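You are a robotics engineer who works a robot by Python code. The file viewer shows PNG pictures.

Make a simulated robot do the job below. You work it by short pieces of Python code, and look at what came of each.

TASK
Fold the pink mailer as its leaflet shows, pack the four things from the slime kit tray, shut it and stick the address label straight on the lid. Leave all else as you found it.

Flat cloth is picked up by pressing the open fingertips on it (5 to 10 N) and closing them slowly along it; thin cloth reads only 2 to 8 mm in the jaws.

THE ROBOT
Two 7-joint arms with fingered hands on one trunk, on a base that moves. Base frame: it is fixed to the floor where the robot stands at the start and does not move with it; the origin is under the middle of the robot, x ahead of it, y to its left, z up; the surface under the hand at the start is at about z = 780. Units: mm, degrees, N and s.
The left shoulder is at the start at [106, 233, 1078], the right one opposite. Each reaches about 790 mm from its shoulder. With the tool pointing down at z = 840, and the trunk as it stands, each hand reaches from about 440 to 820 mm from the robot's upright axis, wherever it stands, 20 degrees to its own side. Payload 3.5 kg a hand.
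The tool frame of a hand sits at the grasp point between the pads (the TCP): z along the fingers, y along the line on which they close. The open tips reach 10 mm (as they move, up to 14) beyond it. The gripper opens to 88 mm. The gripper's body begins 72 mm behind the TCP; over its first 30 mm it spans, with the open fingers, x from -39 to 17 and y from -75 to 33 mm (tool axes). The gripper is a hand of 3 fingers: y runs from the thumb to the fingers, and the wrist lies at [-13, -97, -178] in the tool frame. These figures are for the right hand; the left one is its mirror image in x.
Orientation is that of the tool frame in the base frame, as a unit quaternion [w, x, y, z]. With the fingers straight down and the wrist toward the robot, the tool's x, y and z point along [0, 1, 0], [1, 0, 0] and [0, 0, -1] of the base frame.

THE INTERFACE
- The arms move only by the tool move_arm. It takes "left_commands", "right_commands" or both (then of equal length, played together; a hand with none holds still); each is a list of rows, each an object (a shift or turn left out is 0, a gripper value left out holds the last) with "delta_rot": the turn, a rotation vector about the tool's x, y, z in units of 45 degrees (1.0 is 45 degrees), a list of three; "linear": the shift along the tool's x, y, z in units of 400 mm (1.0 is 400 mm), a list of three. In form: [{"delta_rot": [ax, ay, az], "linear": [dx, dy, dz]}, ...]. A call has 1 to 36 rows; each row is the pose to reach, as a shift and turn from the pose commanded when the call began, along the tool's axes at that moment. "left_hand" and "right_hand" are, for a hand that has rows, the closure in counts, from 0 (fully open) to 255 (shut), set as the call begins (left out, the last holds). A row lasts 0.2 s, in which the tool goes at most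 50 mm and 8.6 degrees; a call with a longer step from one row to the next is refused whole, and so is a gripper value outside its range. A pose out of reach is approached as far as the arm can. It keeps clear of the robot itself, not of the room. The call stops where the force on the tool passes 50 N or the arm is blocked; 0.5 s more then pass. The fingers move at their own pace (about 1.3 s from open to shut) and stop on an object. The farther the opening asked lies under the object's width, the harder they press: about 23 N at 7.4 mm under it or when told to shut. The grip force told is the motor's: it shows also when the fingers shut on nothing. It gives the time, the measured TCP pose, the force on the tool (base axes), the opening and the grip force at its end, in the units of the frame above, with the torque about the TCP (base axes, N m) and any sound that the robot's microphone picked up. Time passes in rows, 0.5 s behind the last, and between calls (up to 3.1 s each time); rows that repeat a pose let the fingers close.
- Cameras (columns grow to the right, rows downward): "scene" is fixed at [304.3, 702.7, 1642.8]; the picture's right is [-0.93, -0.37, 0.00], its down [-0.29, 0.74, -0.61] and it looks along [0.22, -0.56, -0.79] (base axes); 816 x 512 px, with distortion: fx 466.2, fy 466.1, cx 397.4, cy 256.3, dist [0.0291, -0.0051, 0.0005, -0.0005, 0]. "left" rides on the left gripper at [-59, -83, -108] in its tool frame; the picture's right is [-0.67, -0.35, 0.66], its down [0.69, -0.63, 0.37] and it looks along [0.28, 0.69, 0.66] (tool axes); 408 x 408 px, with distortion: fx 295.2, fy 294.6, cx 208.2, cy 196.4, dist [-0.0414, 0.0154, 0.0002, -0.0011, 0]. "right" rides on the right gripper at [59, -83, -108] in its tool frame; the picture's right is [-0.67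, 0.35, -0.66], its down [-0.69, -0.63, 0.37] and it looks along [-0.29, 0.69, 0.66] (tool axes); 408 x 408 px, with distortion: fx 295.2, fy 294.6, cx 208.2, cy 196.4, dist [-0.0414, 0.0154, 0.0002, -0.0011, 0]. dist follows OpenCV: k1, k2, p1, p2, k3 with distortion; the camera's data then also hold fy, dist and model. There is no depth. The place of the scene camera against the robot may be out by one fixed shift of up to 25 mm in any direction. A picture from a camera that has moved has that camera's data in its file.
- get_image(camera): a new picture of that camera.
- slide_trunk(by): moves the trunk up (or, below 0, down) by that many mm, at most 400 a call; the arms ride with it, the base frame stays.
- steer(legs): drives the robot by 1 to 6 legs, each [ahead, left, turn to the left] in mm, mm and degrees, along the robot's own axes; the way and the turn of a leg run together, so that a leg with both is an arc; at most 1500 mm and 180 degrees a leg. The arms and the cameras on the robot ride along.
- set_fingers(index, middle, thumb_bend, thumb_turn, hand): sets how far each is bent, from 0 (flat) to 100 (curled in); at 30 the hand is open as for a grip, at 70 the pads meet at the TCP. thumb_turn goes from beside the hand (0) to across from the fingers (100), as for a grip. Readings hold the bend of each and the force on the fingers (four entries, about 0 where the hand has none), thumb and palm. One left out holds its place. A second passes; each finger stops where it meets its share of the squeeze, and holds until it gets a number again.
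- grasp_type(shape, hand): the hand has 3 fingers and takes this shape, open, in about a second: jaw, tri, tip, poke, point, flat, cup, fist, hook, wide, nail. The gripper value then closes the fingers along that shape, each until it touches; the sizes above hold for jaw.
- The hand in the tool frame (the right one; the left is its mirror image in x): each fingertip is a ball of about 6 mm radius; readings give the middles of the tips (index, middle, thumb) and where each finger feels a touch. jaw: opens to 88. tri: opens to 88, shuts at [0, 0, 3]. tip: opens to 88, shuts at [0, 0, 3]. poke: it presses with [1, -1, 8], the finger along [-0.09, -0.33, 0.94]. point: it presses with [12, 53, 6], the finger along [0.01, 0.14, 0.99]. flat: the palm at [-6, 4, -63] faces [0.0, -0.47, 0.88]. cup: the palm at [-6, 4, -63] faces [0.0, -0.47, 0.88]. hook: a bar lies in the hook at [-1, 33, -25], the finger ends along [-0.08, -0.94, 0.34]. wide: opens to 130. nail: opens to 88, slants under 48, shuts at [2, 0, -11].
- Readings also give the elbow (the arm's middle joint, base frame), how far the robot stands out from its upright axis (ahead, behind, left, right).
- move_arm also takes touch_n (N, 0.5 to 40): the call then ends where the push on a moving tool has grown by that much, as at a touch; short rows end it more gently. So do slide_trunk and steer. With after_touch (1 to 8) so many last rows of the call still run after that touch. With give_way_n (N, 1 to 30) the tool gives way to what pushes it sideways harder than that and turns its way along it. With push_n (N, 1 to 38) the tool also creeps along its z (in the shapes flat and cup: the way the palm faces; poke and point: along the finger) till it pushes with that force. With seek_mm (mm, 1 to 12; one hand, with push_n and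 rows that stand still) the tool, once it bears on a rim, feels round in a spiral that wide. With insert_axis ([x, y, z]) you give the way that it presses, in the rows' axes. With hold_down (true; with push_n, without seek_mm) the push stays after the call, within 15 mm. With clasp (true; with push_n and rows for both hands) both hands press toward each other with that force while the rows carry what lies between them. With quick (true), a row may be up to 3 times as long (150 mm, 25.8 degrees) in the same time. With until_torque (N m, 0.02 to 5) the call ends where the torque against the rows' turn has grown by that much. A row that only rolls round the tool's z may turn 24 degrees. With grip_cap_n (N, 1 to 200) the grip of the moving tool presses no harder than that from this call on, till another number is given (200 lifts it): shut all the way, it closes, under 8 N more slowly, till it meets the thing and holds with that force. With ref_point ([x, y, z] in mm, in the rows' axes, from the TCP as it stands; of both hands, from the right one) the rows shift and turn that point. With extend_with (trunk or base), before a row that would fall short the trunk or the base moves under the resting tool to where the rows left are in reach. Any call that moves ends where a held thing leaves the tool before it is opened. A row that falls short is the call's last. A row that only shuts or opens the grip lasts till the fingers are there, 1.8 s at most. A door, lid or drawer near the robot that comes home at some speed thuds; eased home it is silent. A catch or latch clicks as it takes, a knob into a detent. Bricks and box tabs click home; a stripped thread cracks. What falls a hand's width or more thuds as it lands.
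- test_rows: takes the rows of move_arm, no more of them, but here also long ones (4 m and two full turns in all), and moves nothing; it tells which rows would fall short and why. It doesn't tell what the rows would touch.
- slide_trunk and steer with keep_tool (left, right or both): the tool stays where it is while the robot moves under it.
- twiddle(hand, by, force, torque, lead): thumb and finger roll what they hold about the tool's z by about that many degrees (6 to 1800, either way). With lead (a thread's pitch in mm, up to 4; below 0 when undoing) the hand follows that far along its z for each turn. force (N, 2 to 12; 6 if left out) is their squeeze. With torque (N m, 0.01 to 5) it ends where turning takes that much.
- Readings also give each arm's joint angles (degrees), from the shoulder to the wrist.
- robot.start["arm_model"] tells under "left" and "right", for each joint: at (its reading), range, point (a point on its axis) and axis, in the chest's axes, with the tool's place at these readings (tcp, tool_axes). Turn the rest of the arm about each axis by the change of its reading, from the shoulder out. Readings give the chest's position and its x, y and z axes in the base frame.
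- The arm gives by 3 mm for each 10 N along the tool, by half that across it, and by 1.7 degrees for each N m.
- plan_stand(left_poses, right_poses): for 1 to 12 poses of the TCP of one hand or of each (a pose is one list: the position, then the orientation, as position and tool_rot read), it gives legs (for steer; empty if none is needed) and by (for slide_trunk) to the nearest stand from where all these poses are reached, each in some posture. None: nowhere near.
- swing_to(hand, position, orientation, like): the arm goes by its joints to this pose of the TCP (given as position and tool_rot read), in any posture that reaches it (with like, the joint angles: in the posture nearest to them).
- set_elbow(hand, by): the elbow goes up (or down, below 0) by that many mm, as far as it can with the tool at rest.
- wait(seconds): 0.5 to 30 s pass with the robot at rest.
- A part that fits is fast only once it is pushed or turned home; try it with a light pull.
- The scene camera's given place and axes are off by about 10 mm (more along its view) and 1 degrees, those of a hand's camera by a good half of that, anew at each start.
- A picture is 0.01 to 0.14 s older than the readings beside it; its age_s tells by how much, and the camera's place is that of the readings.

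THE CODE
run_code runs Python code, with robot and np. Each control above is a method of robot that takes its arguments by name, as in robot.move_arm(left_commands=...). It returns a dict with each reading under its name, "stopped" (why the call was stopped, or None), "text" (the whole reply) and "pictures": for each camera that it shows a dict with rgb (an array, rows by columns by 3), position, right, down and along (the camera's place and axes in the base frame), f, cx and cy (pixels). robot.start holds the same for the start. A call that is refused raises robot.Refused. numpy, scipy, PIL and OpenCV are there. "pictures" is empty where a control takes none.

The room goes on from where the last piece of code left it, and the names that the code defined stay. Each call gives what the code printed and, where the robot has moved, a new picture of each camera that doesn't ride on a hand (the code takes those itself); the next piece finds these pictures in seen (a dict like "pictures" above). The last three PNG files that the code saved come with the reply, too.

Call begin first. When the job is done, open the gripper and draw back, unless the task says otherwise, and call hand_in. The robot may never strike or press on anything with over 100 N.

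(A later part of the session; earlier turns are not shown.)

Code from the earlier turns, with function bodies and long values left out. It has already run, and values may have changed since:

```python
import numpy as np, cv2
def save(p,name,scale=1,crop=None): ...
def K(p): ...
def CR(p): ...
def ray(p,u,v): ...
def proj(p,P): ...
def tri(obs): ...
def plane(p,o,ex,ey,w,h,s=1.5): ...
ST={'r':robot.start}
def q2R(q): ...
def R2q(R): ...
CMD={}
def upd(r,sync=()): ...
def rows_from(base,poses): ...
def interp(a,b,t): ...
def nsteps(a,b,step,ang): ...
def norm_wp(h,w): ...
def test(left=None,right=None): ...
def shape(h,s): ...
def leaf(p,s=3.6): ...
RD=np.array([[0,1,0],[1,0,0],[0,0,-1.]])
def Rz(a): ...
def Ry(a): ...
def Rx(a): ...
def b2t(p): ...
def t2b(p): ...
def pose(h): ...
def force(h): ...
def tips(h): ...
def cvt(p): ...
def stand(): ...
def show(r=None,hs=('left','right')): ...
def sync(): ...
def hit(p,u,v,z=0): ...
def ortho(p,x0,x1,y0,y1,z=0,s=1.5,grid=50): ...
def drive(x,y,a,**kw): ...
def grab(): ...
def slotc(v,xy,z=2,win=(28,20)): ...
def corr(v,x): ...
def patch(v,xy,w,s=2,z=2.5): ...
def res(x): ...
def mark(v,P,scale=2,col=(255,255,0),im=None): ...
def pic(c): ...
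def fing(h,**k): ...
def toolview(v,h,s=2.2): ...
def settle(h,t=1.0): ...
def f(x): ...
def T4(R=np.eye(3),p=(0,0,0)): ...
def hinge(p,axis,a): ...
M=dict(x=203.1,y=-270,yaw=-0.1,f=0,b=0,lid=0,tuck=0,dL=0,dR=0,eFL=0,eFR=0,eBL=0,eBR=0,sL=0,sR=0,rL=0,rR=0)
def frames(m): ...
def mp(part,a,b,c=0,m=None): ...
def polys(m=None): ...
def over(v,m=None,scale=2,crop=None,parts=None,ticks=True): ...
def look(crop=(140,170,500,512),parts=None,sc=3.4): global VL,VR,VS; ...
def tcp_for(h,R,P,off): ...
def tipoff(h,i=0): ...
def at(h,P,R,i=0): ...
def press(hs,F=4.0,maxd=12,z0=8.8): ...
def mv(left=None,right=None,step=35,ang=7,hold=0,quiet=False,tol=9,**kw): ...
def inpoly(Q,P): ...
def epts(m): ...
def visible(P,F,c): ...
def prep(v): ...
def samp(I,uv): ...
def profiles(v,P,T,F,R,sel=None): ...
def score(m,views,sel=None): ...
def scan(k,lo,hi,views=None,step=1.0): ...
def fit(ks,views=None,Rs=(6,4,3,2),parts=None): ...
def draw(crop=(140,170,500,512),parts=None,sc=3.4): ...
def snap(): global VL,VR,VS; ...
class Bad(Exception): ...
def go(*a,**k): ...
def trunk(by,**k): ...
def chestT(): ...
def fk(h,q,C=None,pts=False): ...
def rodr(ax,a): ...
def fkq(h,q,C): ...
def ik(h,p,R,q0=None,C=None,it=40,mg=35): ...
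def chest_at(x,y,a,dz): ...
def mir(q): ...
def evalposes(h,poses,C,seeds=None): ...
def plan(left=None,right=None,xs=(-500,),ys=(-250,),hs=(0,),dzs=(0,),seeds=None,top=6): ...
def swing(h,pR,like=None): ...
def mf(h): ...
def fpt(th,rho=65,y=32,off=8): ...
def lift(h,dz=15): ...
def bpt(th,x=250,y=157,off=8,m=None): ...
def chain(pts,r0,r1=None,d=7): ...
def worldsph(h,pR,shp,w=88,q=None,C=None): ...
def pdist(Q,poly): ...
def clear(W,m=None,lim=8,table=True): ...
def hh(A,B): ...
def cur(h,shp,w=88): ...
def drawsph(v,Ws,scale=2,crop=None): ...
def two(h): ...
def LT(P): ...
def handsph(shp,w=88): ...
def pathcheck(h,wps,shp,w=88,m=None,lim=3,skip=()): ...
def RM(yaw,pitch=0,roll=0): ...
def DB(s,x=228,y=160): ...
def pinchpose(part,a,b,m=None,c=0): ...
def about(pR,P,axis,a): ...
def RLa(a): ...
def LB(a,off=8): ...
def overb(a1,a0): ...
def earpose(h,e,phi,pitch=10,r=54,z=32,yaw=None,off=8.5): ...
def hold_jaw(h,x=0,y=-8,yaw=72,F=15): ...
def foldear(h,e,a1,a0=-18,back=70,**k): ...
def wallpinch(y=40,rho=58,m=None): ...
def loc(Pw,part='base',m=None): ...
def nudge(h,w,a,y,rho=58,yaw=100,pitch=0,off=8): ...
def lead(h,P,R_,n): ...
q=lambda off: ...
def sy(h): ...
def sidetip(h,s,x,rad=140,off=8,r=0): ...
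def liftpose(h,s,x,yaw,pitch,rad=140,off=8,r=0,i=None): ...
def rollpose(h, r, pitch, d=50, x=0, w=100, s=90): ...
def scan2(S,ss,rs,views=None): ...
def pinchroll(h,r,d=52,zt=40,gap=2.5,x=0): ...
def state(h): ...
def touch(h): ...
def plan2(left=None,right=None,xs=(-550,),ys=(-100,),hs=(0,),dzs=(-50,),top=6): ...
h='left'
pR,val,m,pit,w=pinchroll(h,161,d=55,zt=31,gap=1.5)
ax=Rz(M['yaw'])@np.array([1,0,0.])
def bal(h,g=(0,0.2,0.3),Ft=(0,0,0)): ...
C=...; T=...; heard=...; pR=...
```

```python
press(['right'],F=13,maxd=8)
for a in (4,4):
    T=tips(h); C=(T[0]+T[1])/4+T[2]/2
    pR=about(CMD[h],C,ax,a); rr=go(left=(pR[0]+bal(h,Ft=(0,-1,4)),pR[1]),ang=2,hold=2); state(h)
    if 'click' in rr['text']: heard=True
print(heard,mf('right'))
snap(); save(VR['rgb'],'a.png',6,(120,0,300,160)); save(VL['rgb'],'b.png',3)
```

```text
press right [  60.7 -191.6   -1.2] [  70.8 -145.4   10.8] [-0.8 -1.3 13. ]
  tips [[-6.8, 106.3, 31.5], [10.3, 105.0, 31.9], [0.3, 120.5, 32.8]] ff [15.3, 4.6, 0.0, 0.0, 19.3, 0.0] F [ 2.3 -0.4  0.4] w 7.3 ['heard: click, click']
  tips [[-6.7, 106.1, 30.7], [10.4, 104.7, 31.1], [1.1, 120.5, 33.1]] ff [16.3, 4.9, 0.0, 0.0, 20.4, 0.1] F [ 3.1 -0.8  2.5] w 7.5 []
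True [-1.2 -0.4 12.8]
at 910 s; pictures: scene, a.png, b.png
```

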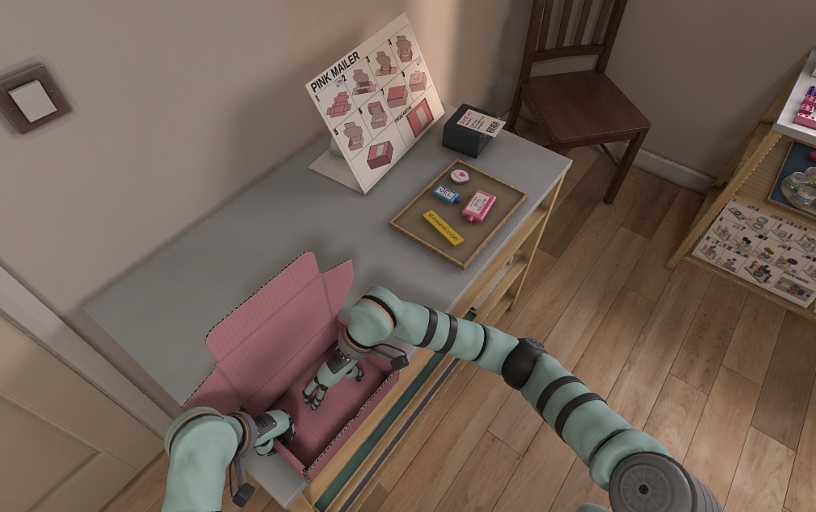

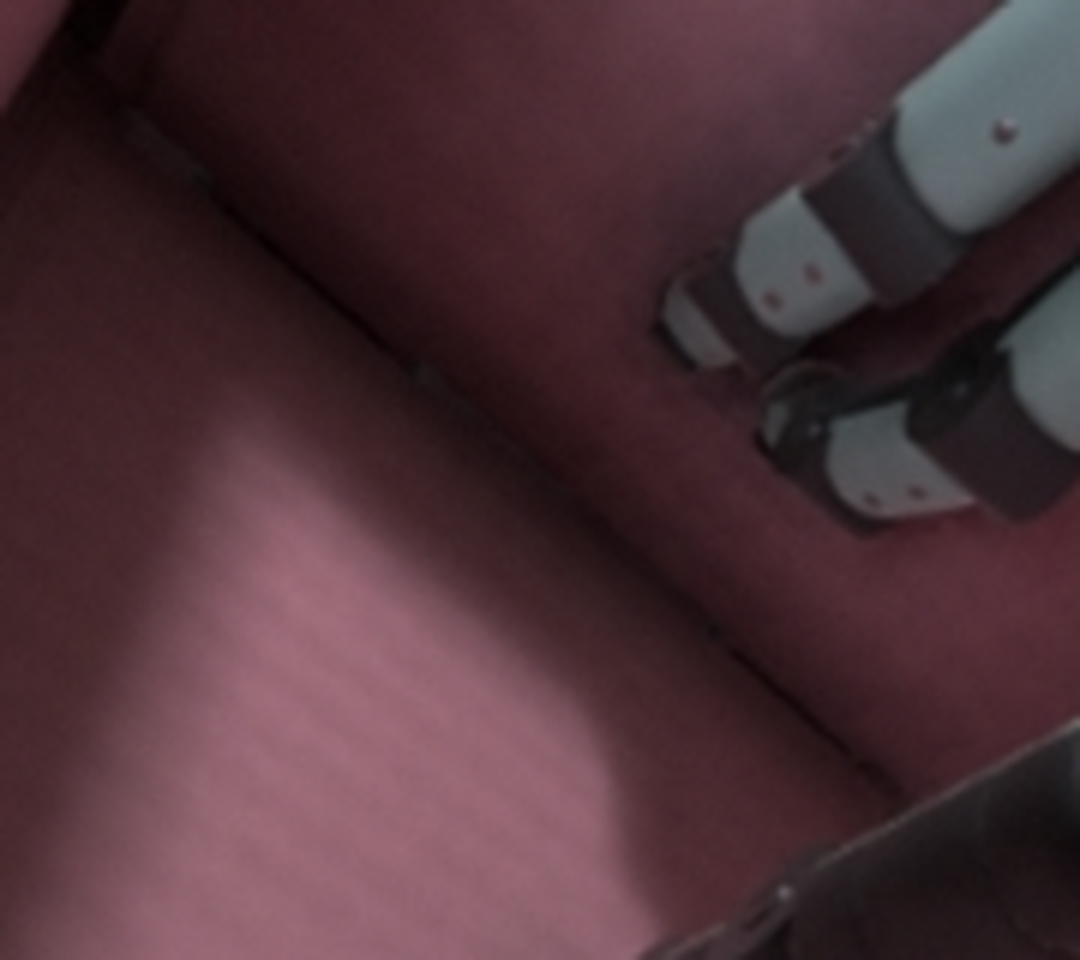

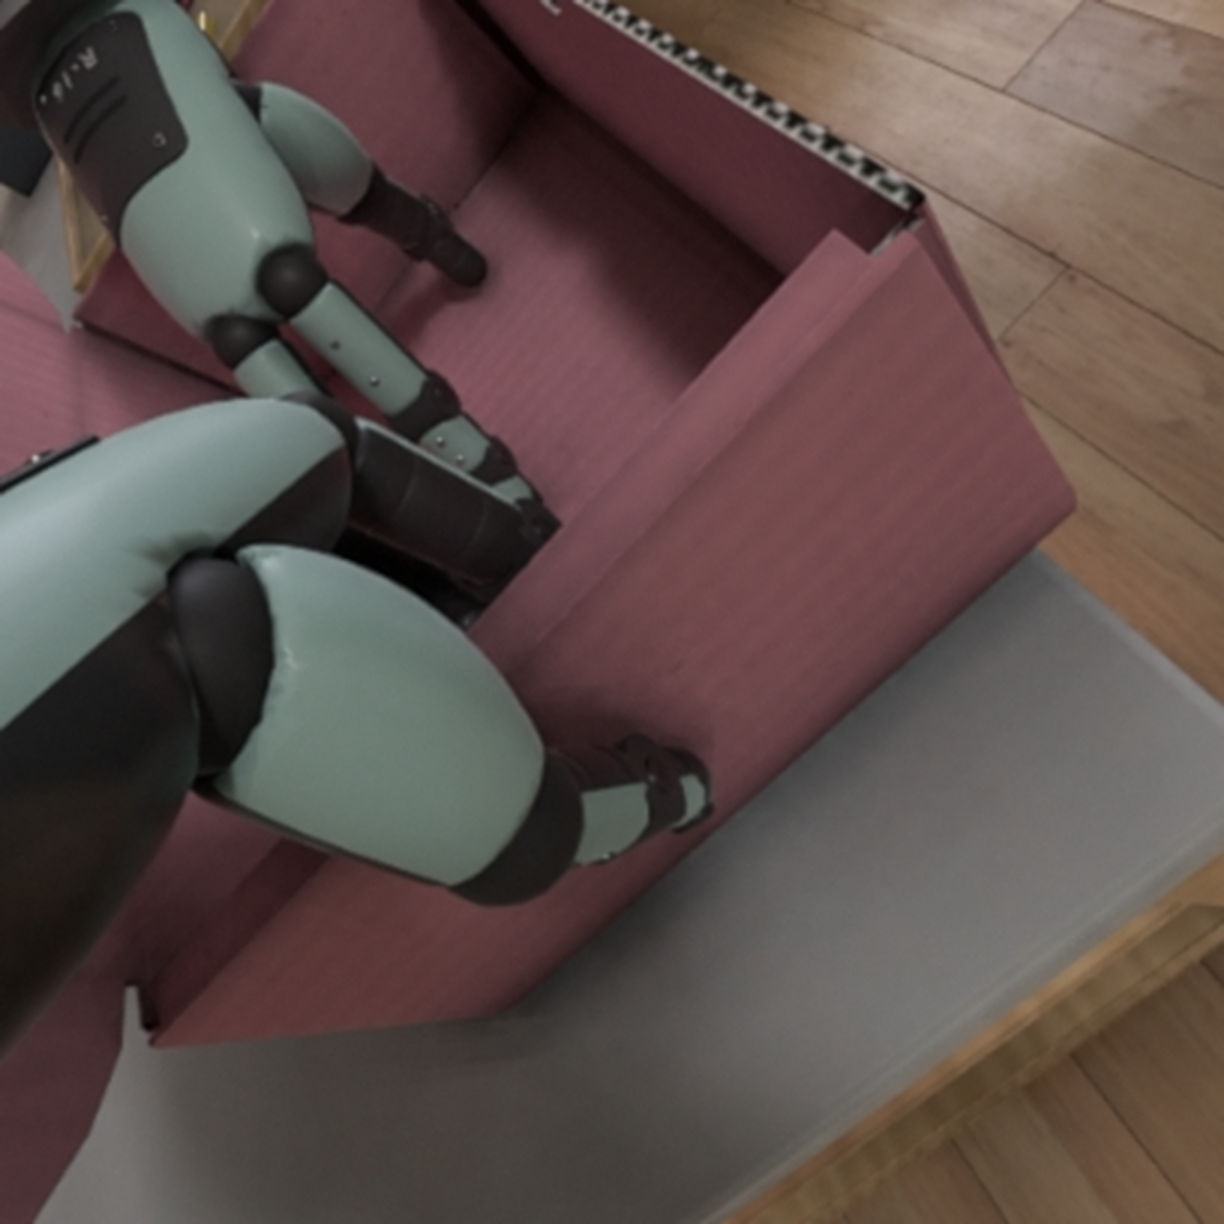

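```python
M.update(sL=90,rL=180,eFL=90,eBL=90,eFR=90,eBR=90,y=-169.5)
go(right=(CMD['right'][0]+[0,0,12],None),step=6,hold=1)
go(right=[(CMD['right'][0]+[0,0,115],None),(CMD['right'][0]+[-40,-170,135],None)],step=30,hold=1)
rr=go(left=(CMD[h][0]+bal(h,g=(0.2,0.2,0.3)),None),hold=2); state(h)
snap(); fit('x y yaw f b lid')
c0=CMD['left']; pl=loc(c0[0]); Mt={**M,'x':92,'y':-245,'yaw':0}
PL=mp('base',*pl,Mt); PL[2]=c0[0][2]; pR=(PL,Rz(-M['yaw'])@c0[1])
test(left=pR)
go(left=pR,step=8,hold=2); state('left')
M.update(Mt); snap(); scan('yaw',-8,8); fit('x y yaw'); fit('x y yaw f b lid'); draw(crop=(170,150,530,492))
```

```text
tips [[-4.1, 108.8, 31.5], [7.8, 107.4, 30.0], [-0.5, 125.0, 33.0]] ff [15.6, 4.4, 0.1, 0.1, 20.4, 0.0] F [1.2 0.6 2.3] w 7.1 []
fit {'x': (62.3, 0.2), 'y': (-169.2, 0.1), 'yaw': (-1.7, 0.1), 'f': (87.8, 0.2), 'b': (89.2, 0.3), 'lid': (-1.3, 0.4)} n 1239 med 0.34
every row is in reach
left fingertips at the last pose, as now bent (base frame): [[553.0, 485.0, 812.0], [565.0, 480.0, 812.0], [562.0, 499.0, 815.0]]
  tips [[26.5, 30.7, 31.4], [42.3, 29.2, 31.4], [32.1, 47.2, 35.7]] ff [13.6, 6.3, 0.1, 0.0, 19.5, 0.0] F [0.  0.  1.6] w 7.5 []
scan yaw [(-8.0, 86.1)]
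fit {'x': (82.7, 0.1), 'y': (-246.1, 0.1), 'yaw': (-6.9, 0.1)} n 1135 med 0.25
fit {'x': (81.7, 0.1), 'y': (-246.4, 0.1), 'yaw': (-6.5, 0.1), 'f': (87.9, 0.2), 'b': (88.5, 0.3), 'lid': (-0.6, 0.4)} n 1163 med 0.31
at 920 s; pictures: scene, a.png, b.png
```

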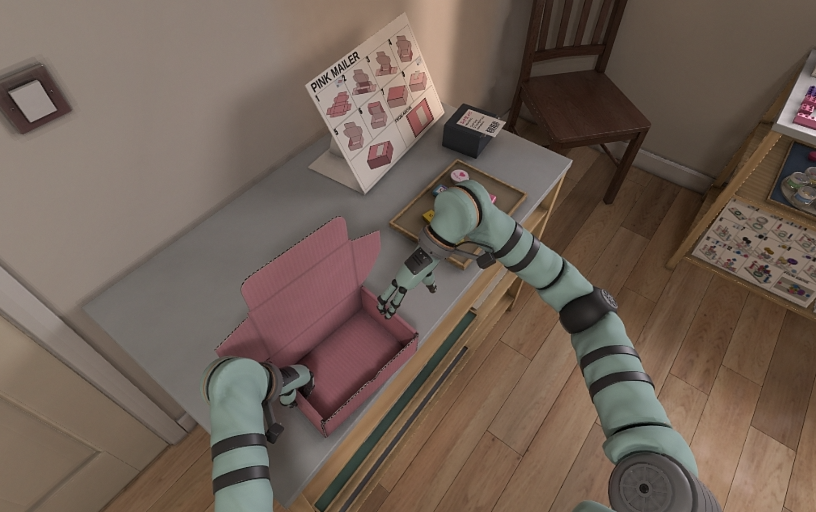

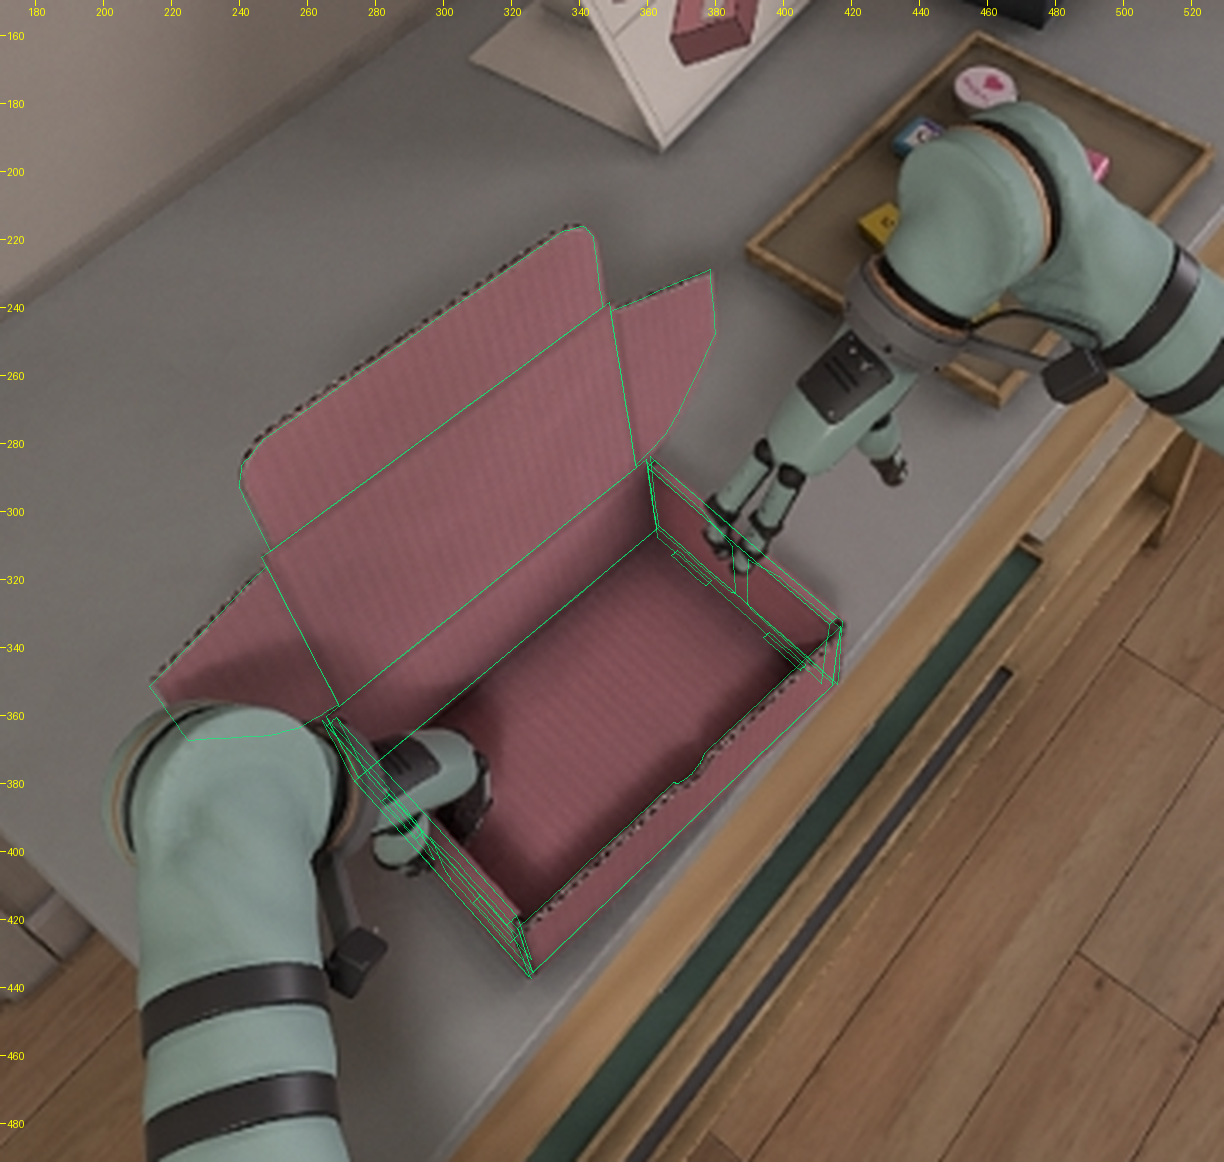

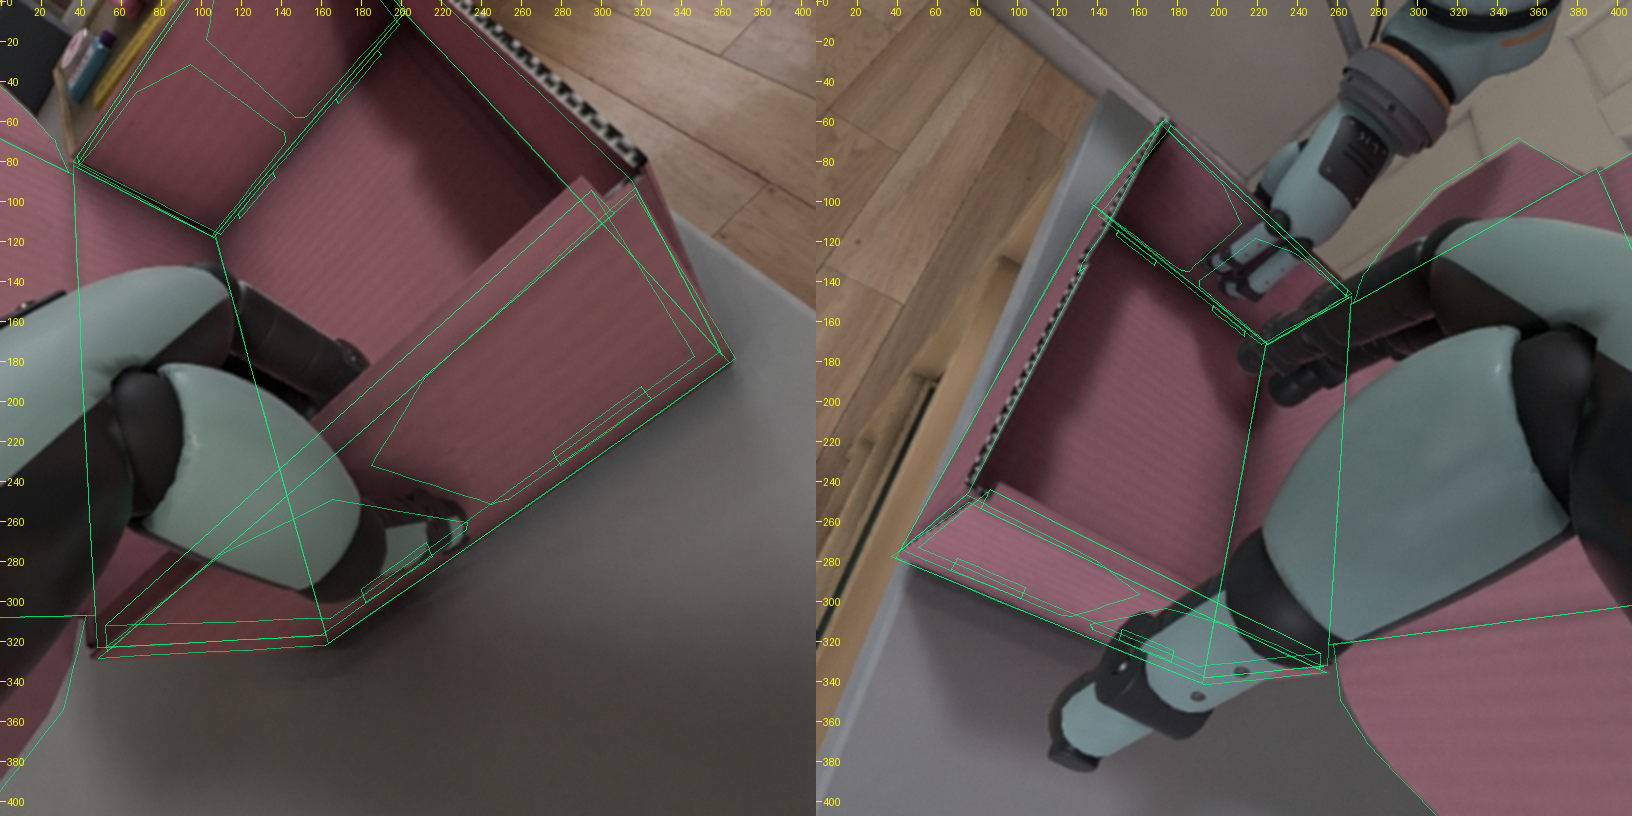

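```python
c0=CMD['left']
go(left=(c0[0]+[0,0,0.5],Rz(8)@c0[1]),ang=1.5,hold=4); state('left')
M['yaw']=0; M['x']=95; snap(); scan('yaw',-8,8); fit('x y yaw')
go(left=(CMD['left'][0],None),left_hand=150,hold=4); state('left')
T=tips('left'); C=(T[0]+T[1])/4+T[2]/2
pR=about(CMD['left'],C,Rz(M['yaw'])@np.array([1,0,0.]),-10)
go(left=[pR,(pR[0]+[0,0,85],pR[1]),(pR[0]+[-60,60,120],pR[1])],step=25,hold=1)
snap(); fit('x y yaw f b lid tuck dL dR'); draw(crop=(170,150,530,492))
```

```text
tips [[-2.8, 110.4, 31.0], [9.4, 110.9, 30.1], [-4.1, 125.7, 33.3]] ff [16.0, 5.4, 0.0, 0.0, 21.2, 0.1] F [-0.5 -0.2  0.3] w 7.9 []
scan yaw [(0.0, 266.6)]
fit {'x': (94.9, 0.1), 'y': (-244.4, 0.1), 'yaw': (0.1, 0.1)} n 1170 med 0.34
  tips [[-5.3, 90.8, 26.6], [8.4, 92.4, 28.0], [-6.6, 140.9, 34.1]] ff [0.0, 0.1, 0.1, 0.0, 0.0, 0.0] F [ 0.1  0.  -0.3] w 35.8 ['heard: click, click']
fit {'x': (96.5, 0.2), 'y': (-243.5, 0.1), 'yaw': (1.0, 0.1), 'f': (87.4, 0.2), 'b': (93.3, 0.4), 'lid': (-6.2, 0.7), 'tuck': (0.7, 0.8), 'dL': (-7.4, 0.7), 'dR': (-3.2, 0.8)} n 1279 med 0.37
at 929 s; pictures: scene, a.png, b.png
```

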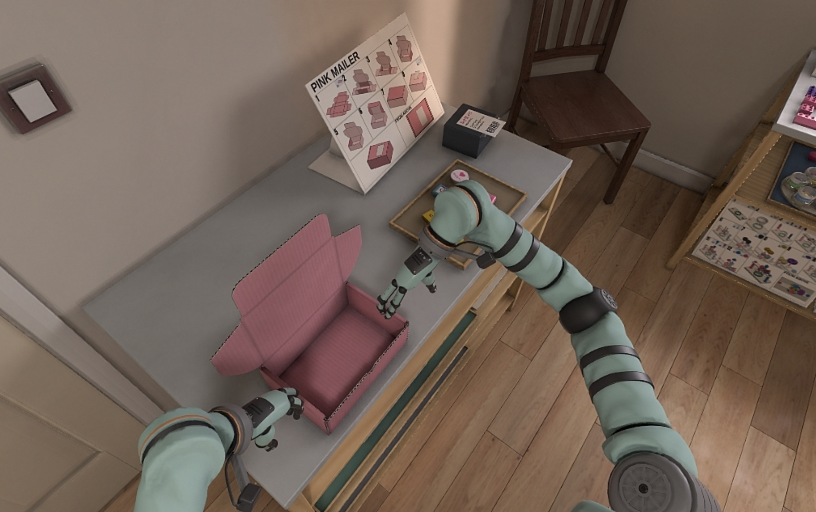

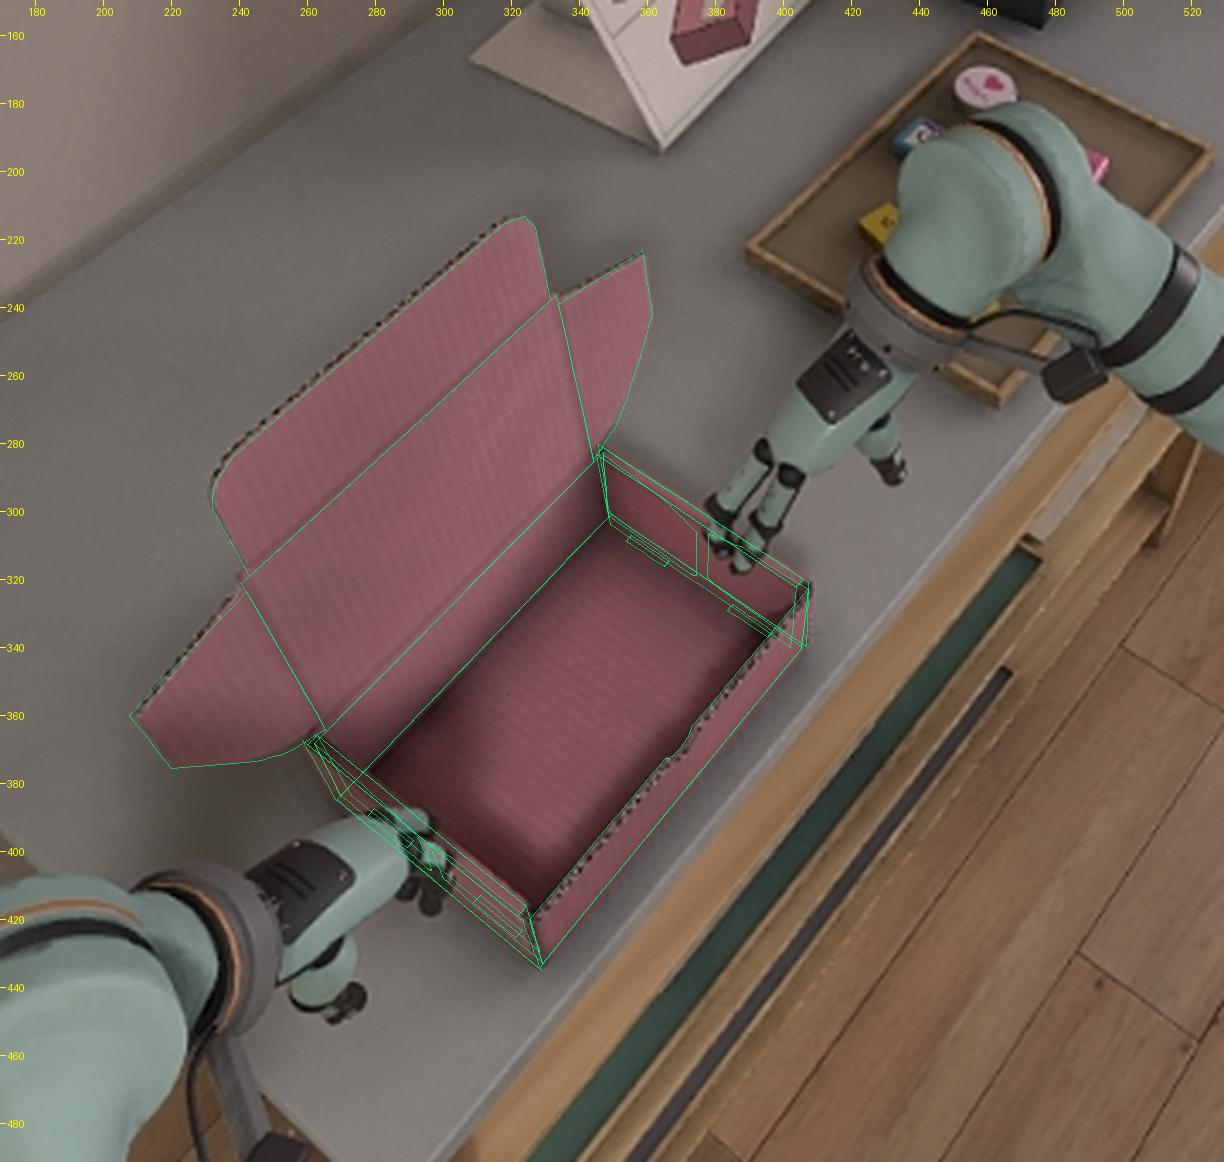

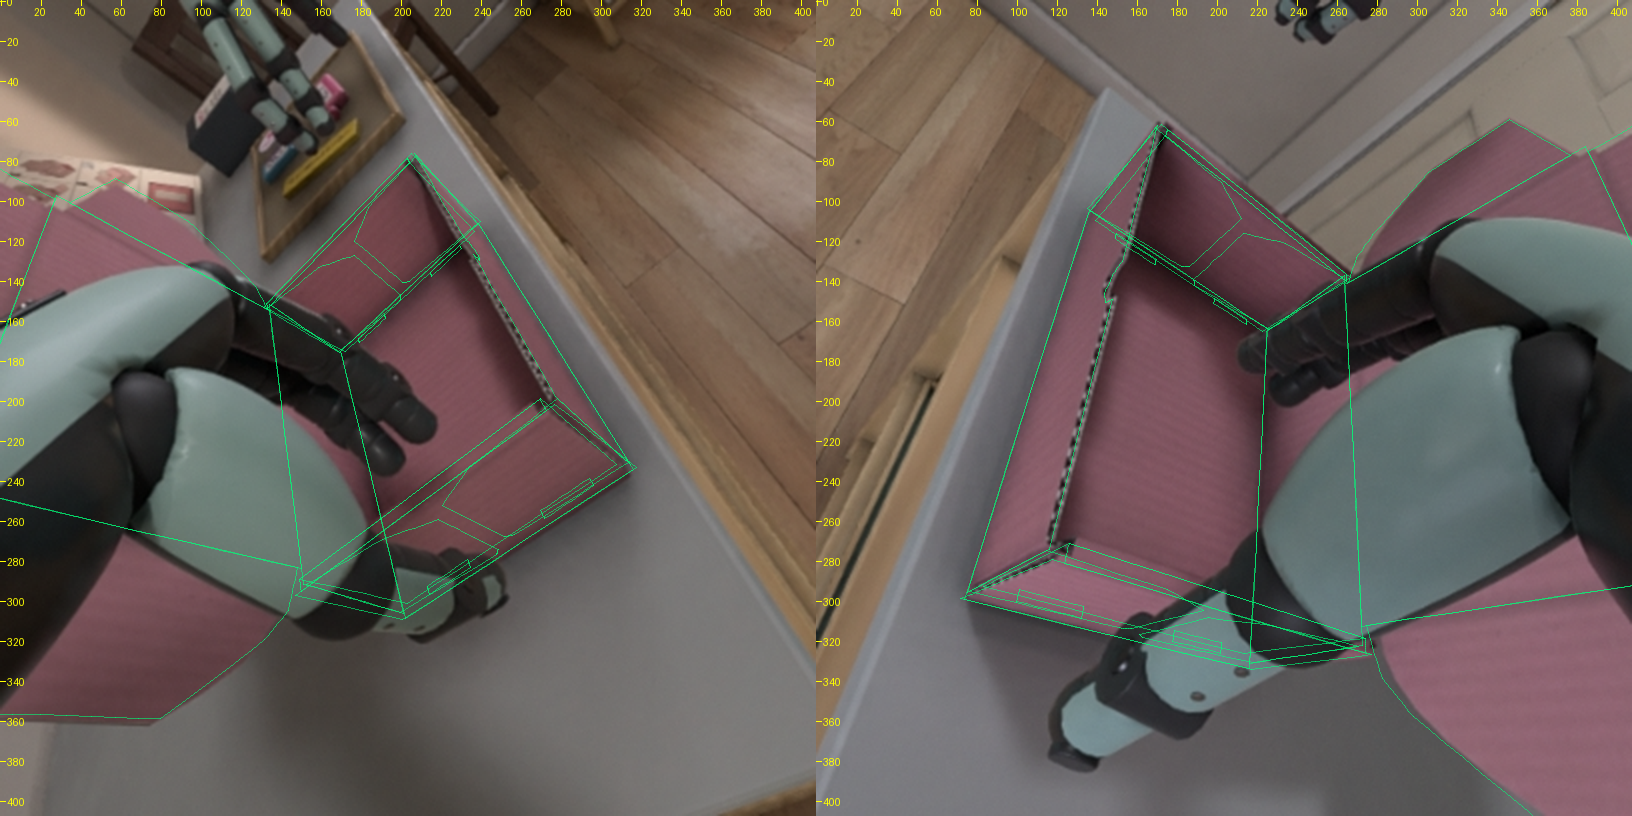

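```python
M.update(x=95.5,y=-244,yaw=0.5,b=89,lid=-1,dL=0,dR=0); fit('x y yaw f b lid')
go(left=(np.array([-90,90,210.]),Rz(-60)@RD),right=(np.array([-20,-400,210.]),Rz(60)@Ry(-5)@RD),left_hand=0,step=35,hold=1)
show()
drive(-520,-400,0)
def campose(h,C,target,yaw):
    # hand pose (z down, given yaw) is kept; just report the camera place
    R_=Rz(yaw)@RD; off=np.array([59 if h=='right' else -59,-83,-108.]); return (np.array(C,float)-R_@off,R_)
show(); snap(); save(VR['rgb'],'b.png',2.5); save(VS['rgb'],'a.png',5,(380,90,550,280))
```

```text
fit {'x': (96.5, 0.2), 'y': (-243.7, 0.1), 'yaw': (0.9, 0.1), 'f': (87.2, 0.2), 'b': (89.5, 0.4), 'lid': (-1.5, 0.5)} n 1258 med 0.38
t 930.5 stopped: None ["left joints allow a turn about the tool's z of: [50.0, -130.0]", "right joints allow a turn about the tool's z of: [60.0, -70.0]"]
  left [-90.7  89.2 209.4] F [-0.4  0.8 -0.5] w 80.2 ff [0.1, 0.0, 0.0, 0.0, 0.1, 0.0] j [98, 80, -44, 122, 132, -85, 34]
  right [ -22.5 -399.7  218.3] F [ 0.5 -0.5 -0.1] w 87.1 ff [0.0, 0.1, 0.1, 0.0, 0.0, 0.1] j [61, 76, 4, 90, -115, 120, 109]
stand [-513.7 -397.6    0. ] None
t 933.0 stopped: None []
  left [ -42.7 -259.5  210. ] F [-0.   0.4 -1. ] w 80.2 ff [0.0, 0.0, 0.0, 0.1, 0.0, 0.0] j [98, 80, -44, 121, 132, -85, 34]
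  right [  23.  -751.4  218.1] F [1.2 0.4 0.6] w 87.1 ff [0.0, 0.0, 0.0, 0.0, 0.0, 0.0] j [61, 76, 4, 90, -116, 120, 109]
at 934 s; pictures: scene, b.png, a.png
```

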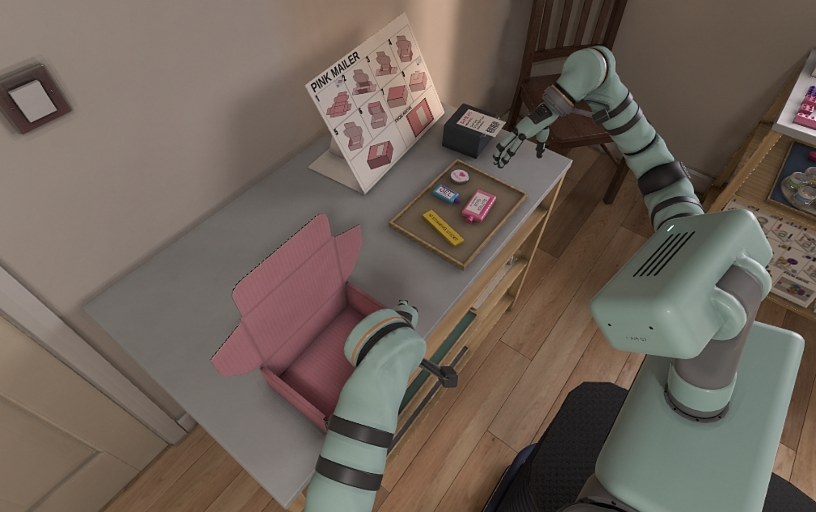

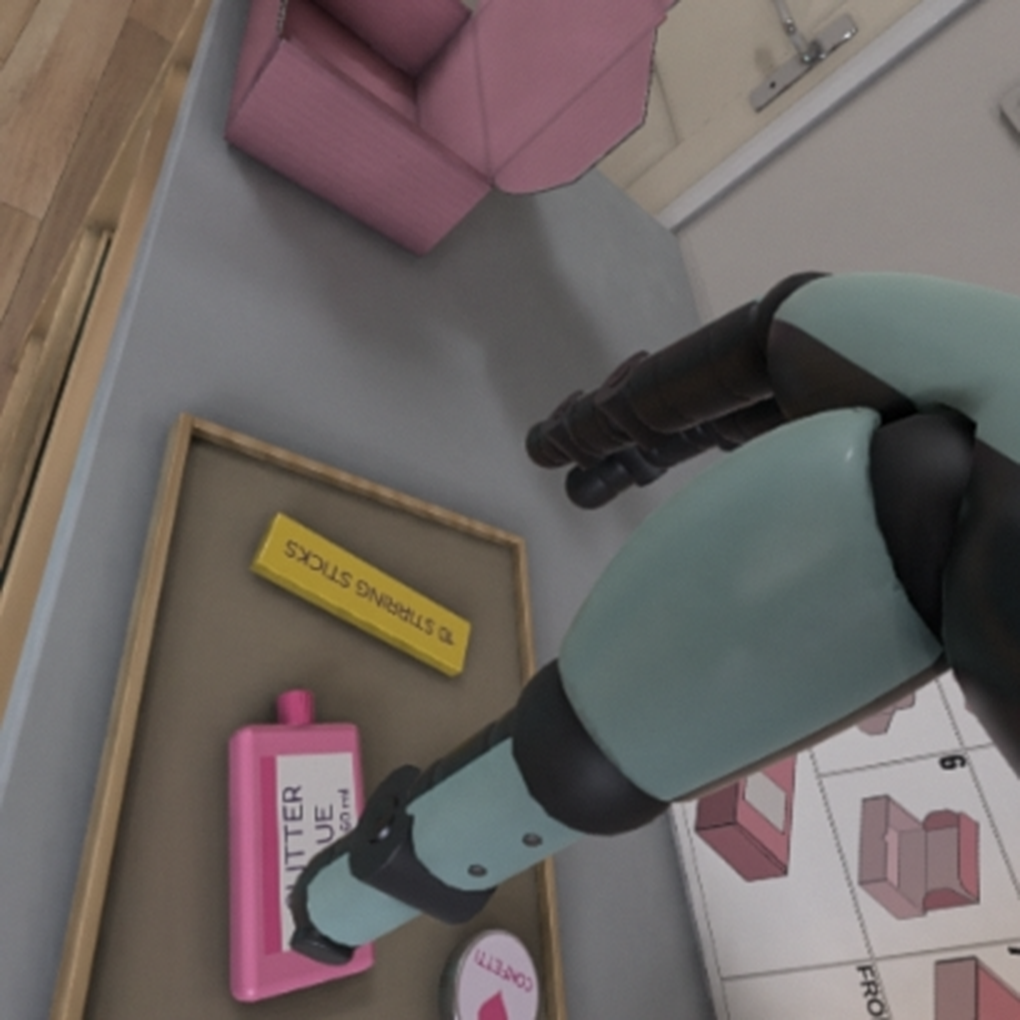

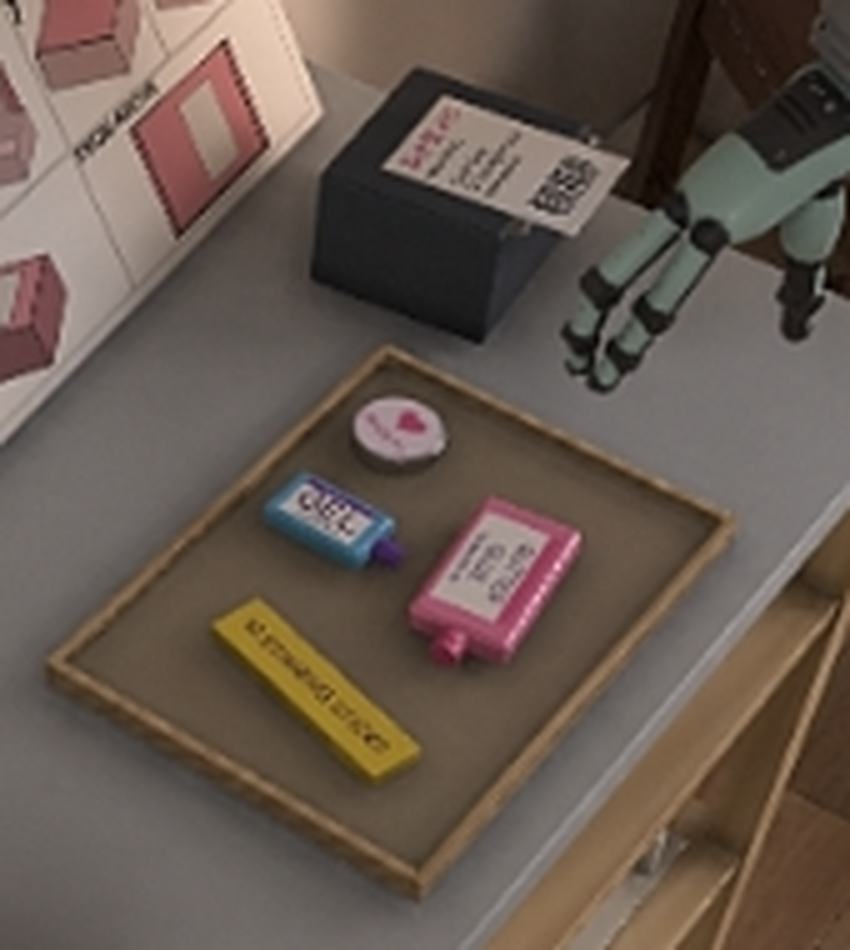

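```python
V1=VR; S1=VS
go(right=(np.array([150,-830,190.]),Rz(55)@Ry(5)@RD),step=30,hold=3)
V2=pic('right')
go(right=(np.array([120,-830,170.]),Rz(20)@Ry(10)@RD),step=30,hold=3)
V3=pic('right'); show()
save(V2['rgb'],'a.png',2.5); save(V3['rgb'],'b.png',2.5)
```

```text
t 941.3 stopped: None ["right joints allow a turn about the tool's z of: [40.0, -40.0]"]
  left [ -42.6 -262.2  209.1] F [-0.2  0.2  0.7] w 80.2 ff [0.0, 0.1, 0.0, 0.0, 0.0, 0.1] j [98, 80, -44, 122, 132, -85, 34]
  right [ 121.5 -832.3  169.8] F [-0.5 -1.1 -0.1] w 87.1 ff [0.1, 0.1, 0.0, 0.1, 0.0, 0.0] j [79, 73, -21, 68, -140, 115, 130]
at 942 s; pictures: scene, a.png, b.png
```

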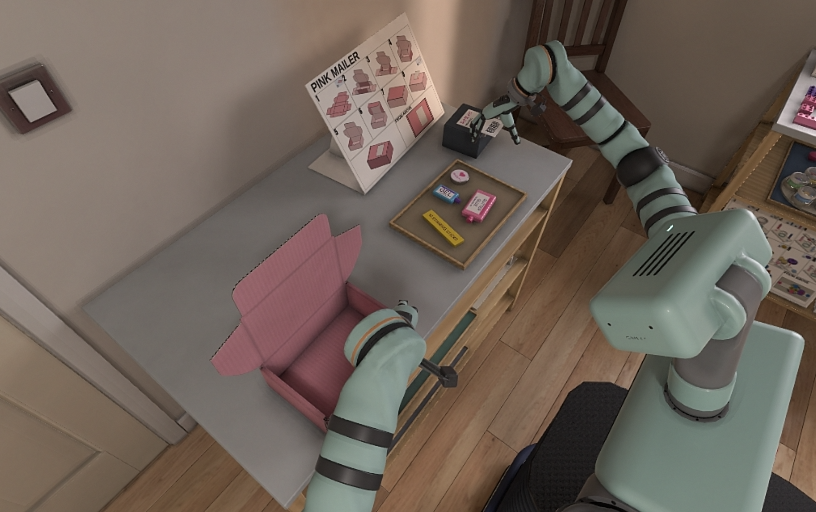

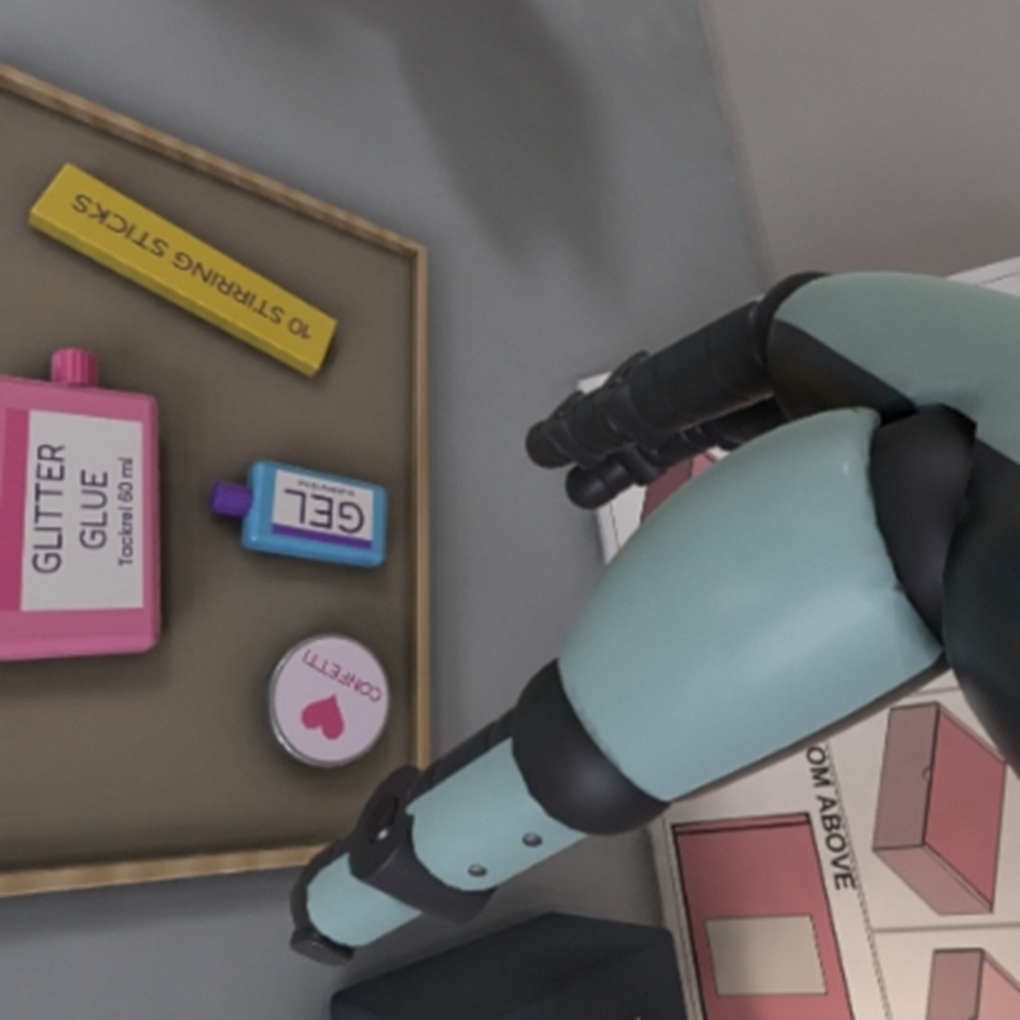

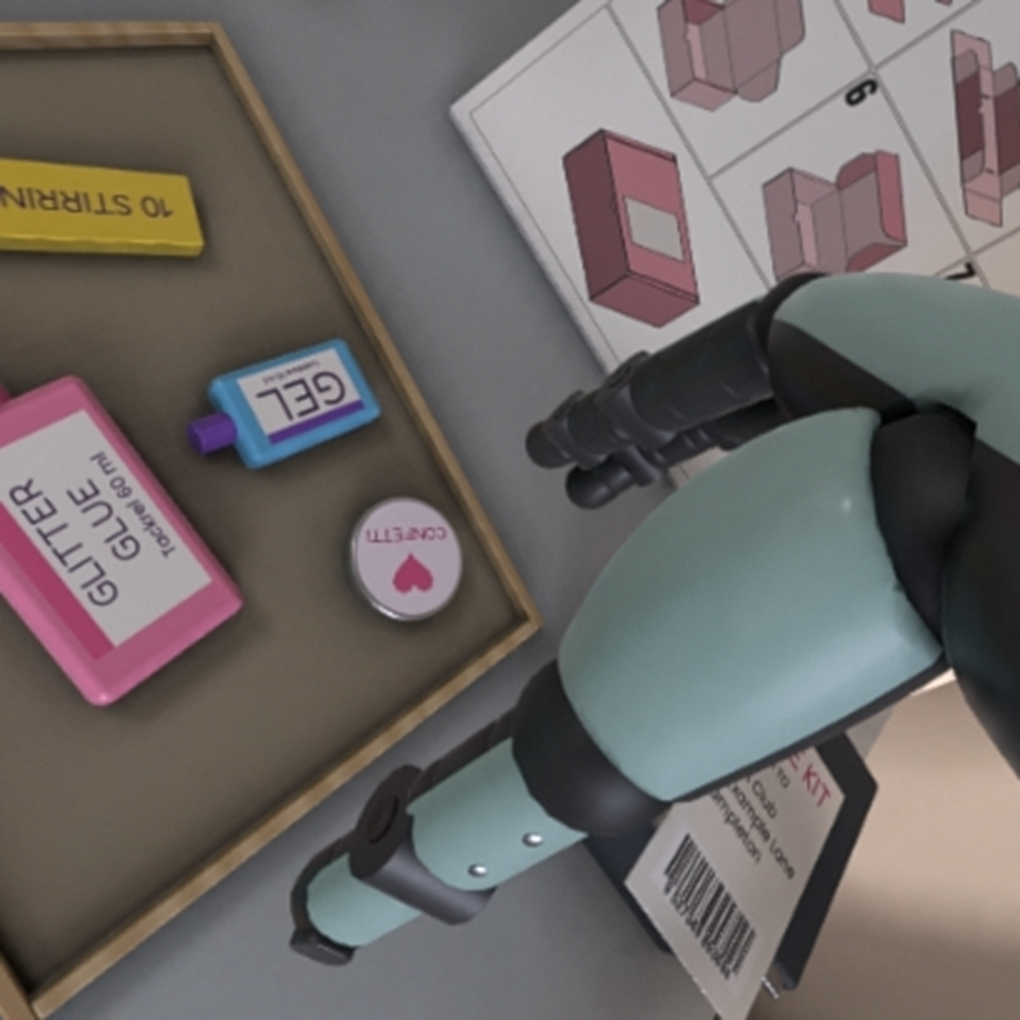

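```python
def o25(v,U,W): return (v,U/2.5-0.5,W/2.5-0.5)
def os_(U,W): return (S1,380+U/5-0.5,90+W/5-0.5)
pts={'stA':[o25(V1,280,513),o25(V2,69,164),os_(372,776)],'stB':[o25(V1,252,563),o25(V2,30,211),os_(422,748)],
'stC':[o25(V1,470,625),o25(V2,337,321),o25(V3,188,175),os_(212,624)],'stD':[o25(V1,461,668),o25(V2,317,369),o25(V3,203,246),os_(259,597)],
'gl1':[o25(V1,352,753),o25(V2,142,422),o25(V3,84,410),os_(429,590)],'gl2':[o25(V2,143,607),o25(V3,211,578),os_(487,512)],
'ge1':[o25(V2,277,469),o25(V3,237,379),os_(345,546)],'ge2':[o25(V2,374,491),o25(V3,332,348),os_(283,511)],
'heart':[o25(V2,323,716),o25(V3,412,574),os_(411,423)],'trayrim':[o25(V1,524,541),o25(V2,425,247),o25(V3,217,23),os_(48,661)]}
for k,o in pts.items():
    X,e=tri(o); print(k,np.round(X,1),np.round(e,1))
a=ortho(V2,20,290,-900,-570,z=22,s=3); b=ortho(V3,20,290,-900,-570,z=22,s=3); c=ortho(S1,20,290,-900,-570,z=22,s=3)
save(a,'a.png'); save(b,'b.png'); save(c,'c.png')
```

```text
stA [  75.4 -622.1   17.2] [0.8 1.5 2.1]
stB [  66.  -650.8   16.8] [1.9 0.6 2.5]
stC [ 193.1 -653.8   16.6] [1.1 1.9 1.7 1.1]
stD [ 184.5 -682.1   17.1] [2.  2.  1.7 1.7]
gl1 [ 115.6 -731.6   25.4] [1.5 2.1 0.9 2.7]
gl2 [ 124.9 -798.7   22.9] [2.1 0.9 1.3]
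ge1 [ 169.5 -736.6   19.5] [2.5 1.  1.7]
ge2 [ 211.2 -737.8   20.1] [0.6 1.5 0.9]
heart [ 194.1 -833.9   18.8] [2.4 1.4 1.1]
trayrim [ 242.7 -585.9   14.8] [0.6 1.9 0.9 1.2]
at 942 s; pictures: a.png, b.png, c.png
```

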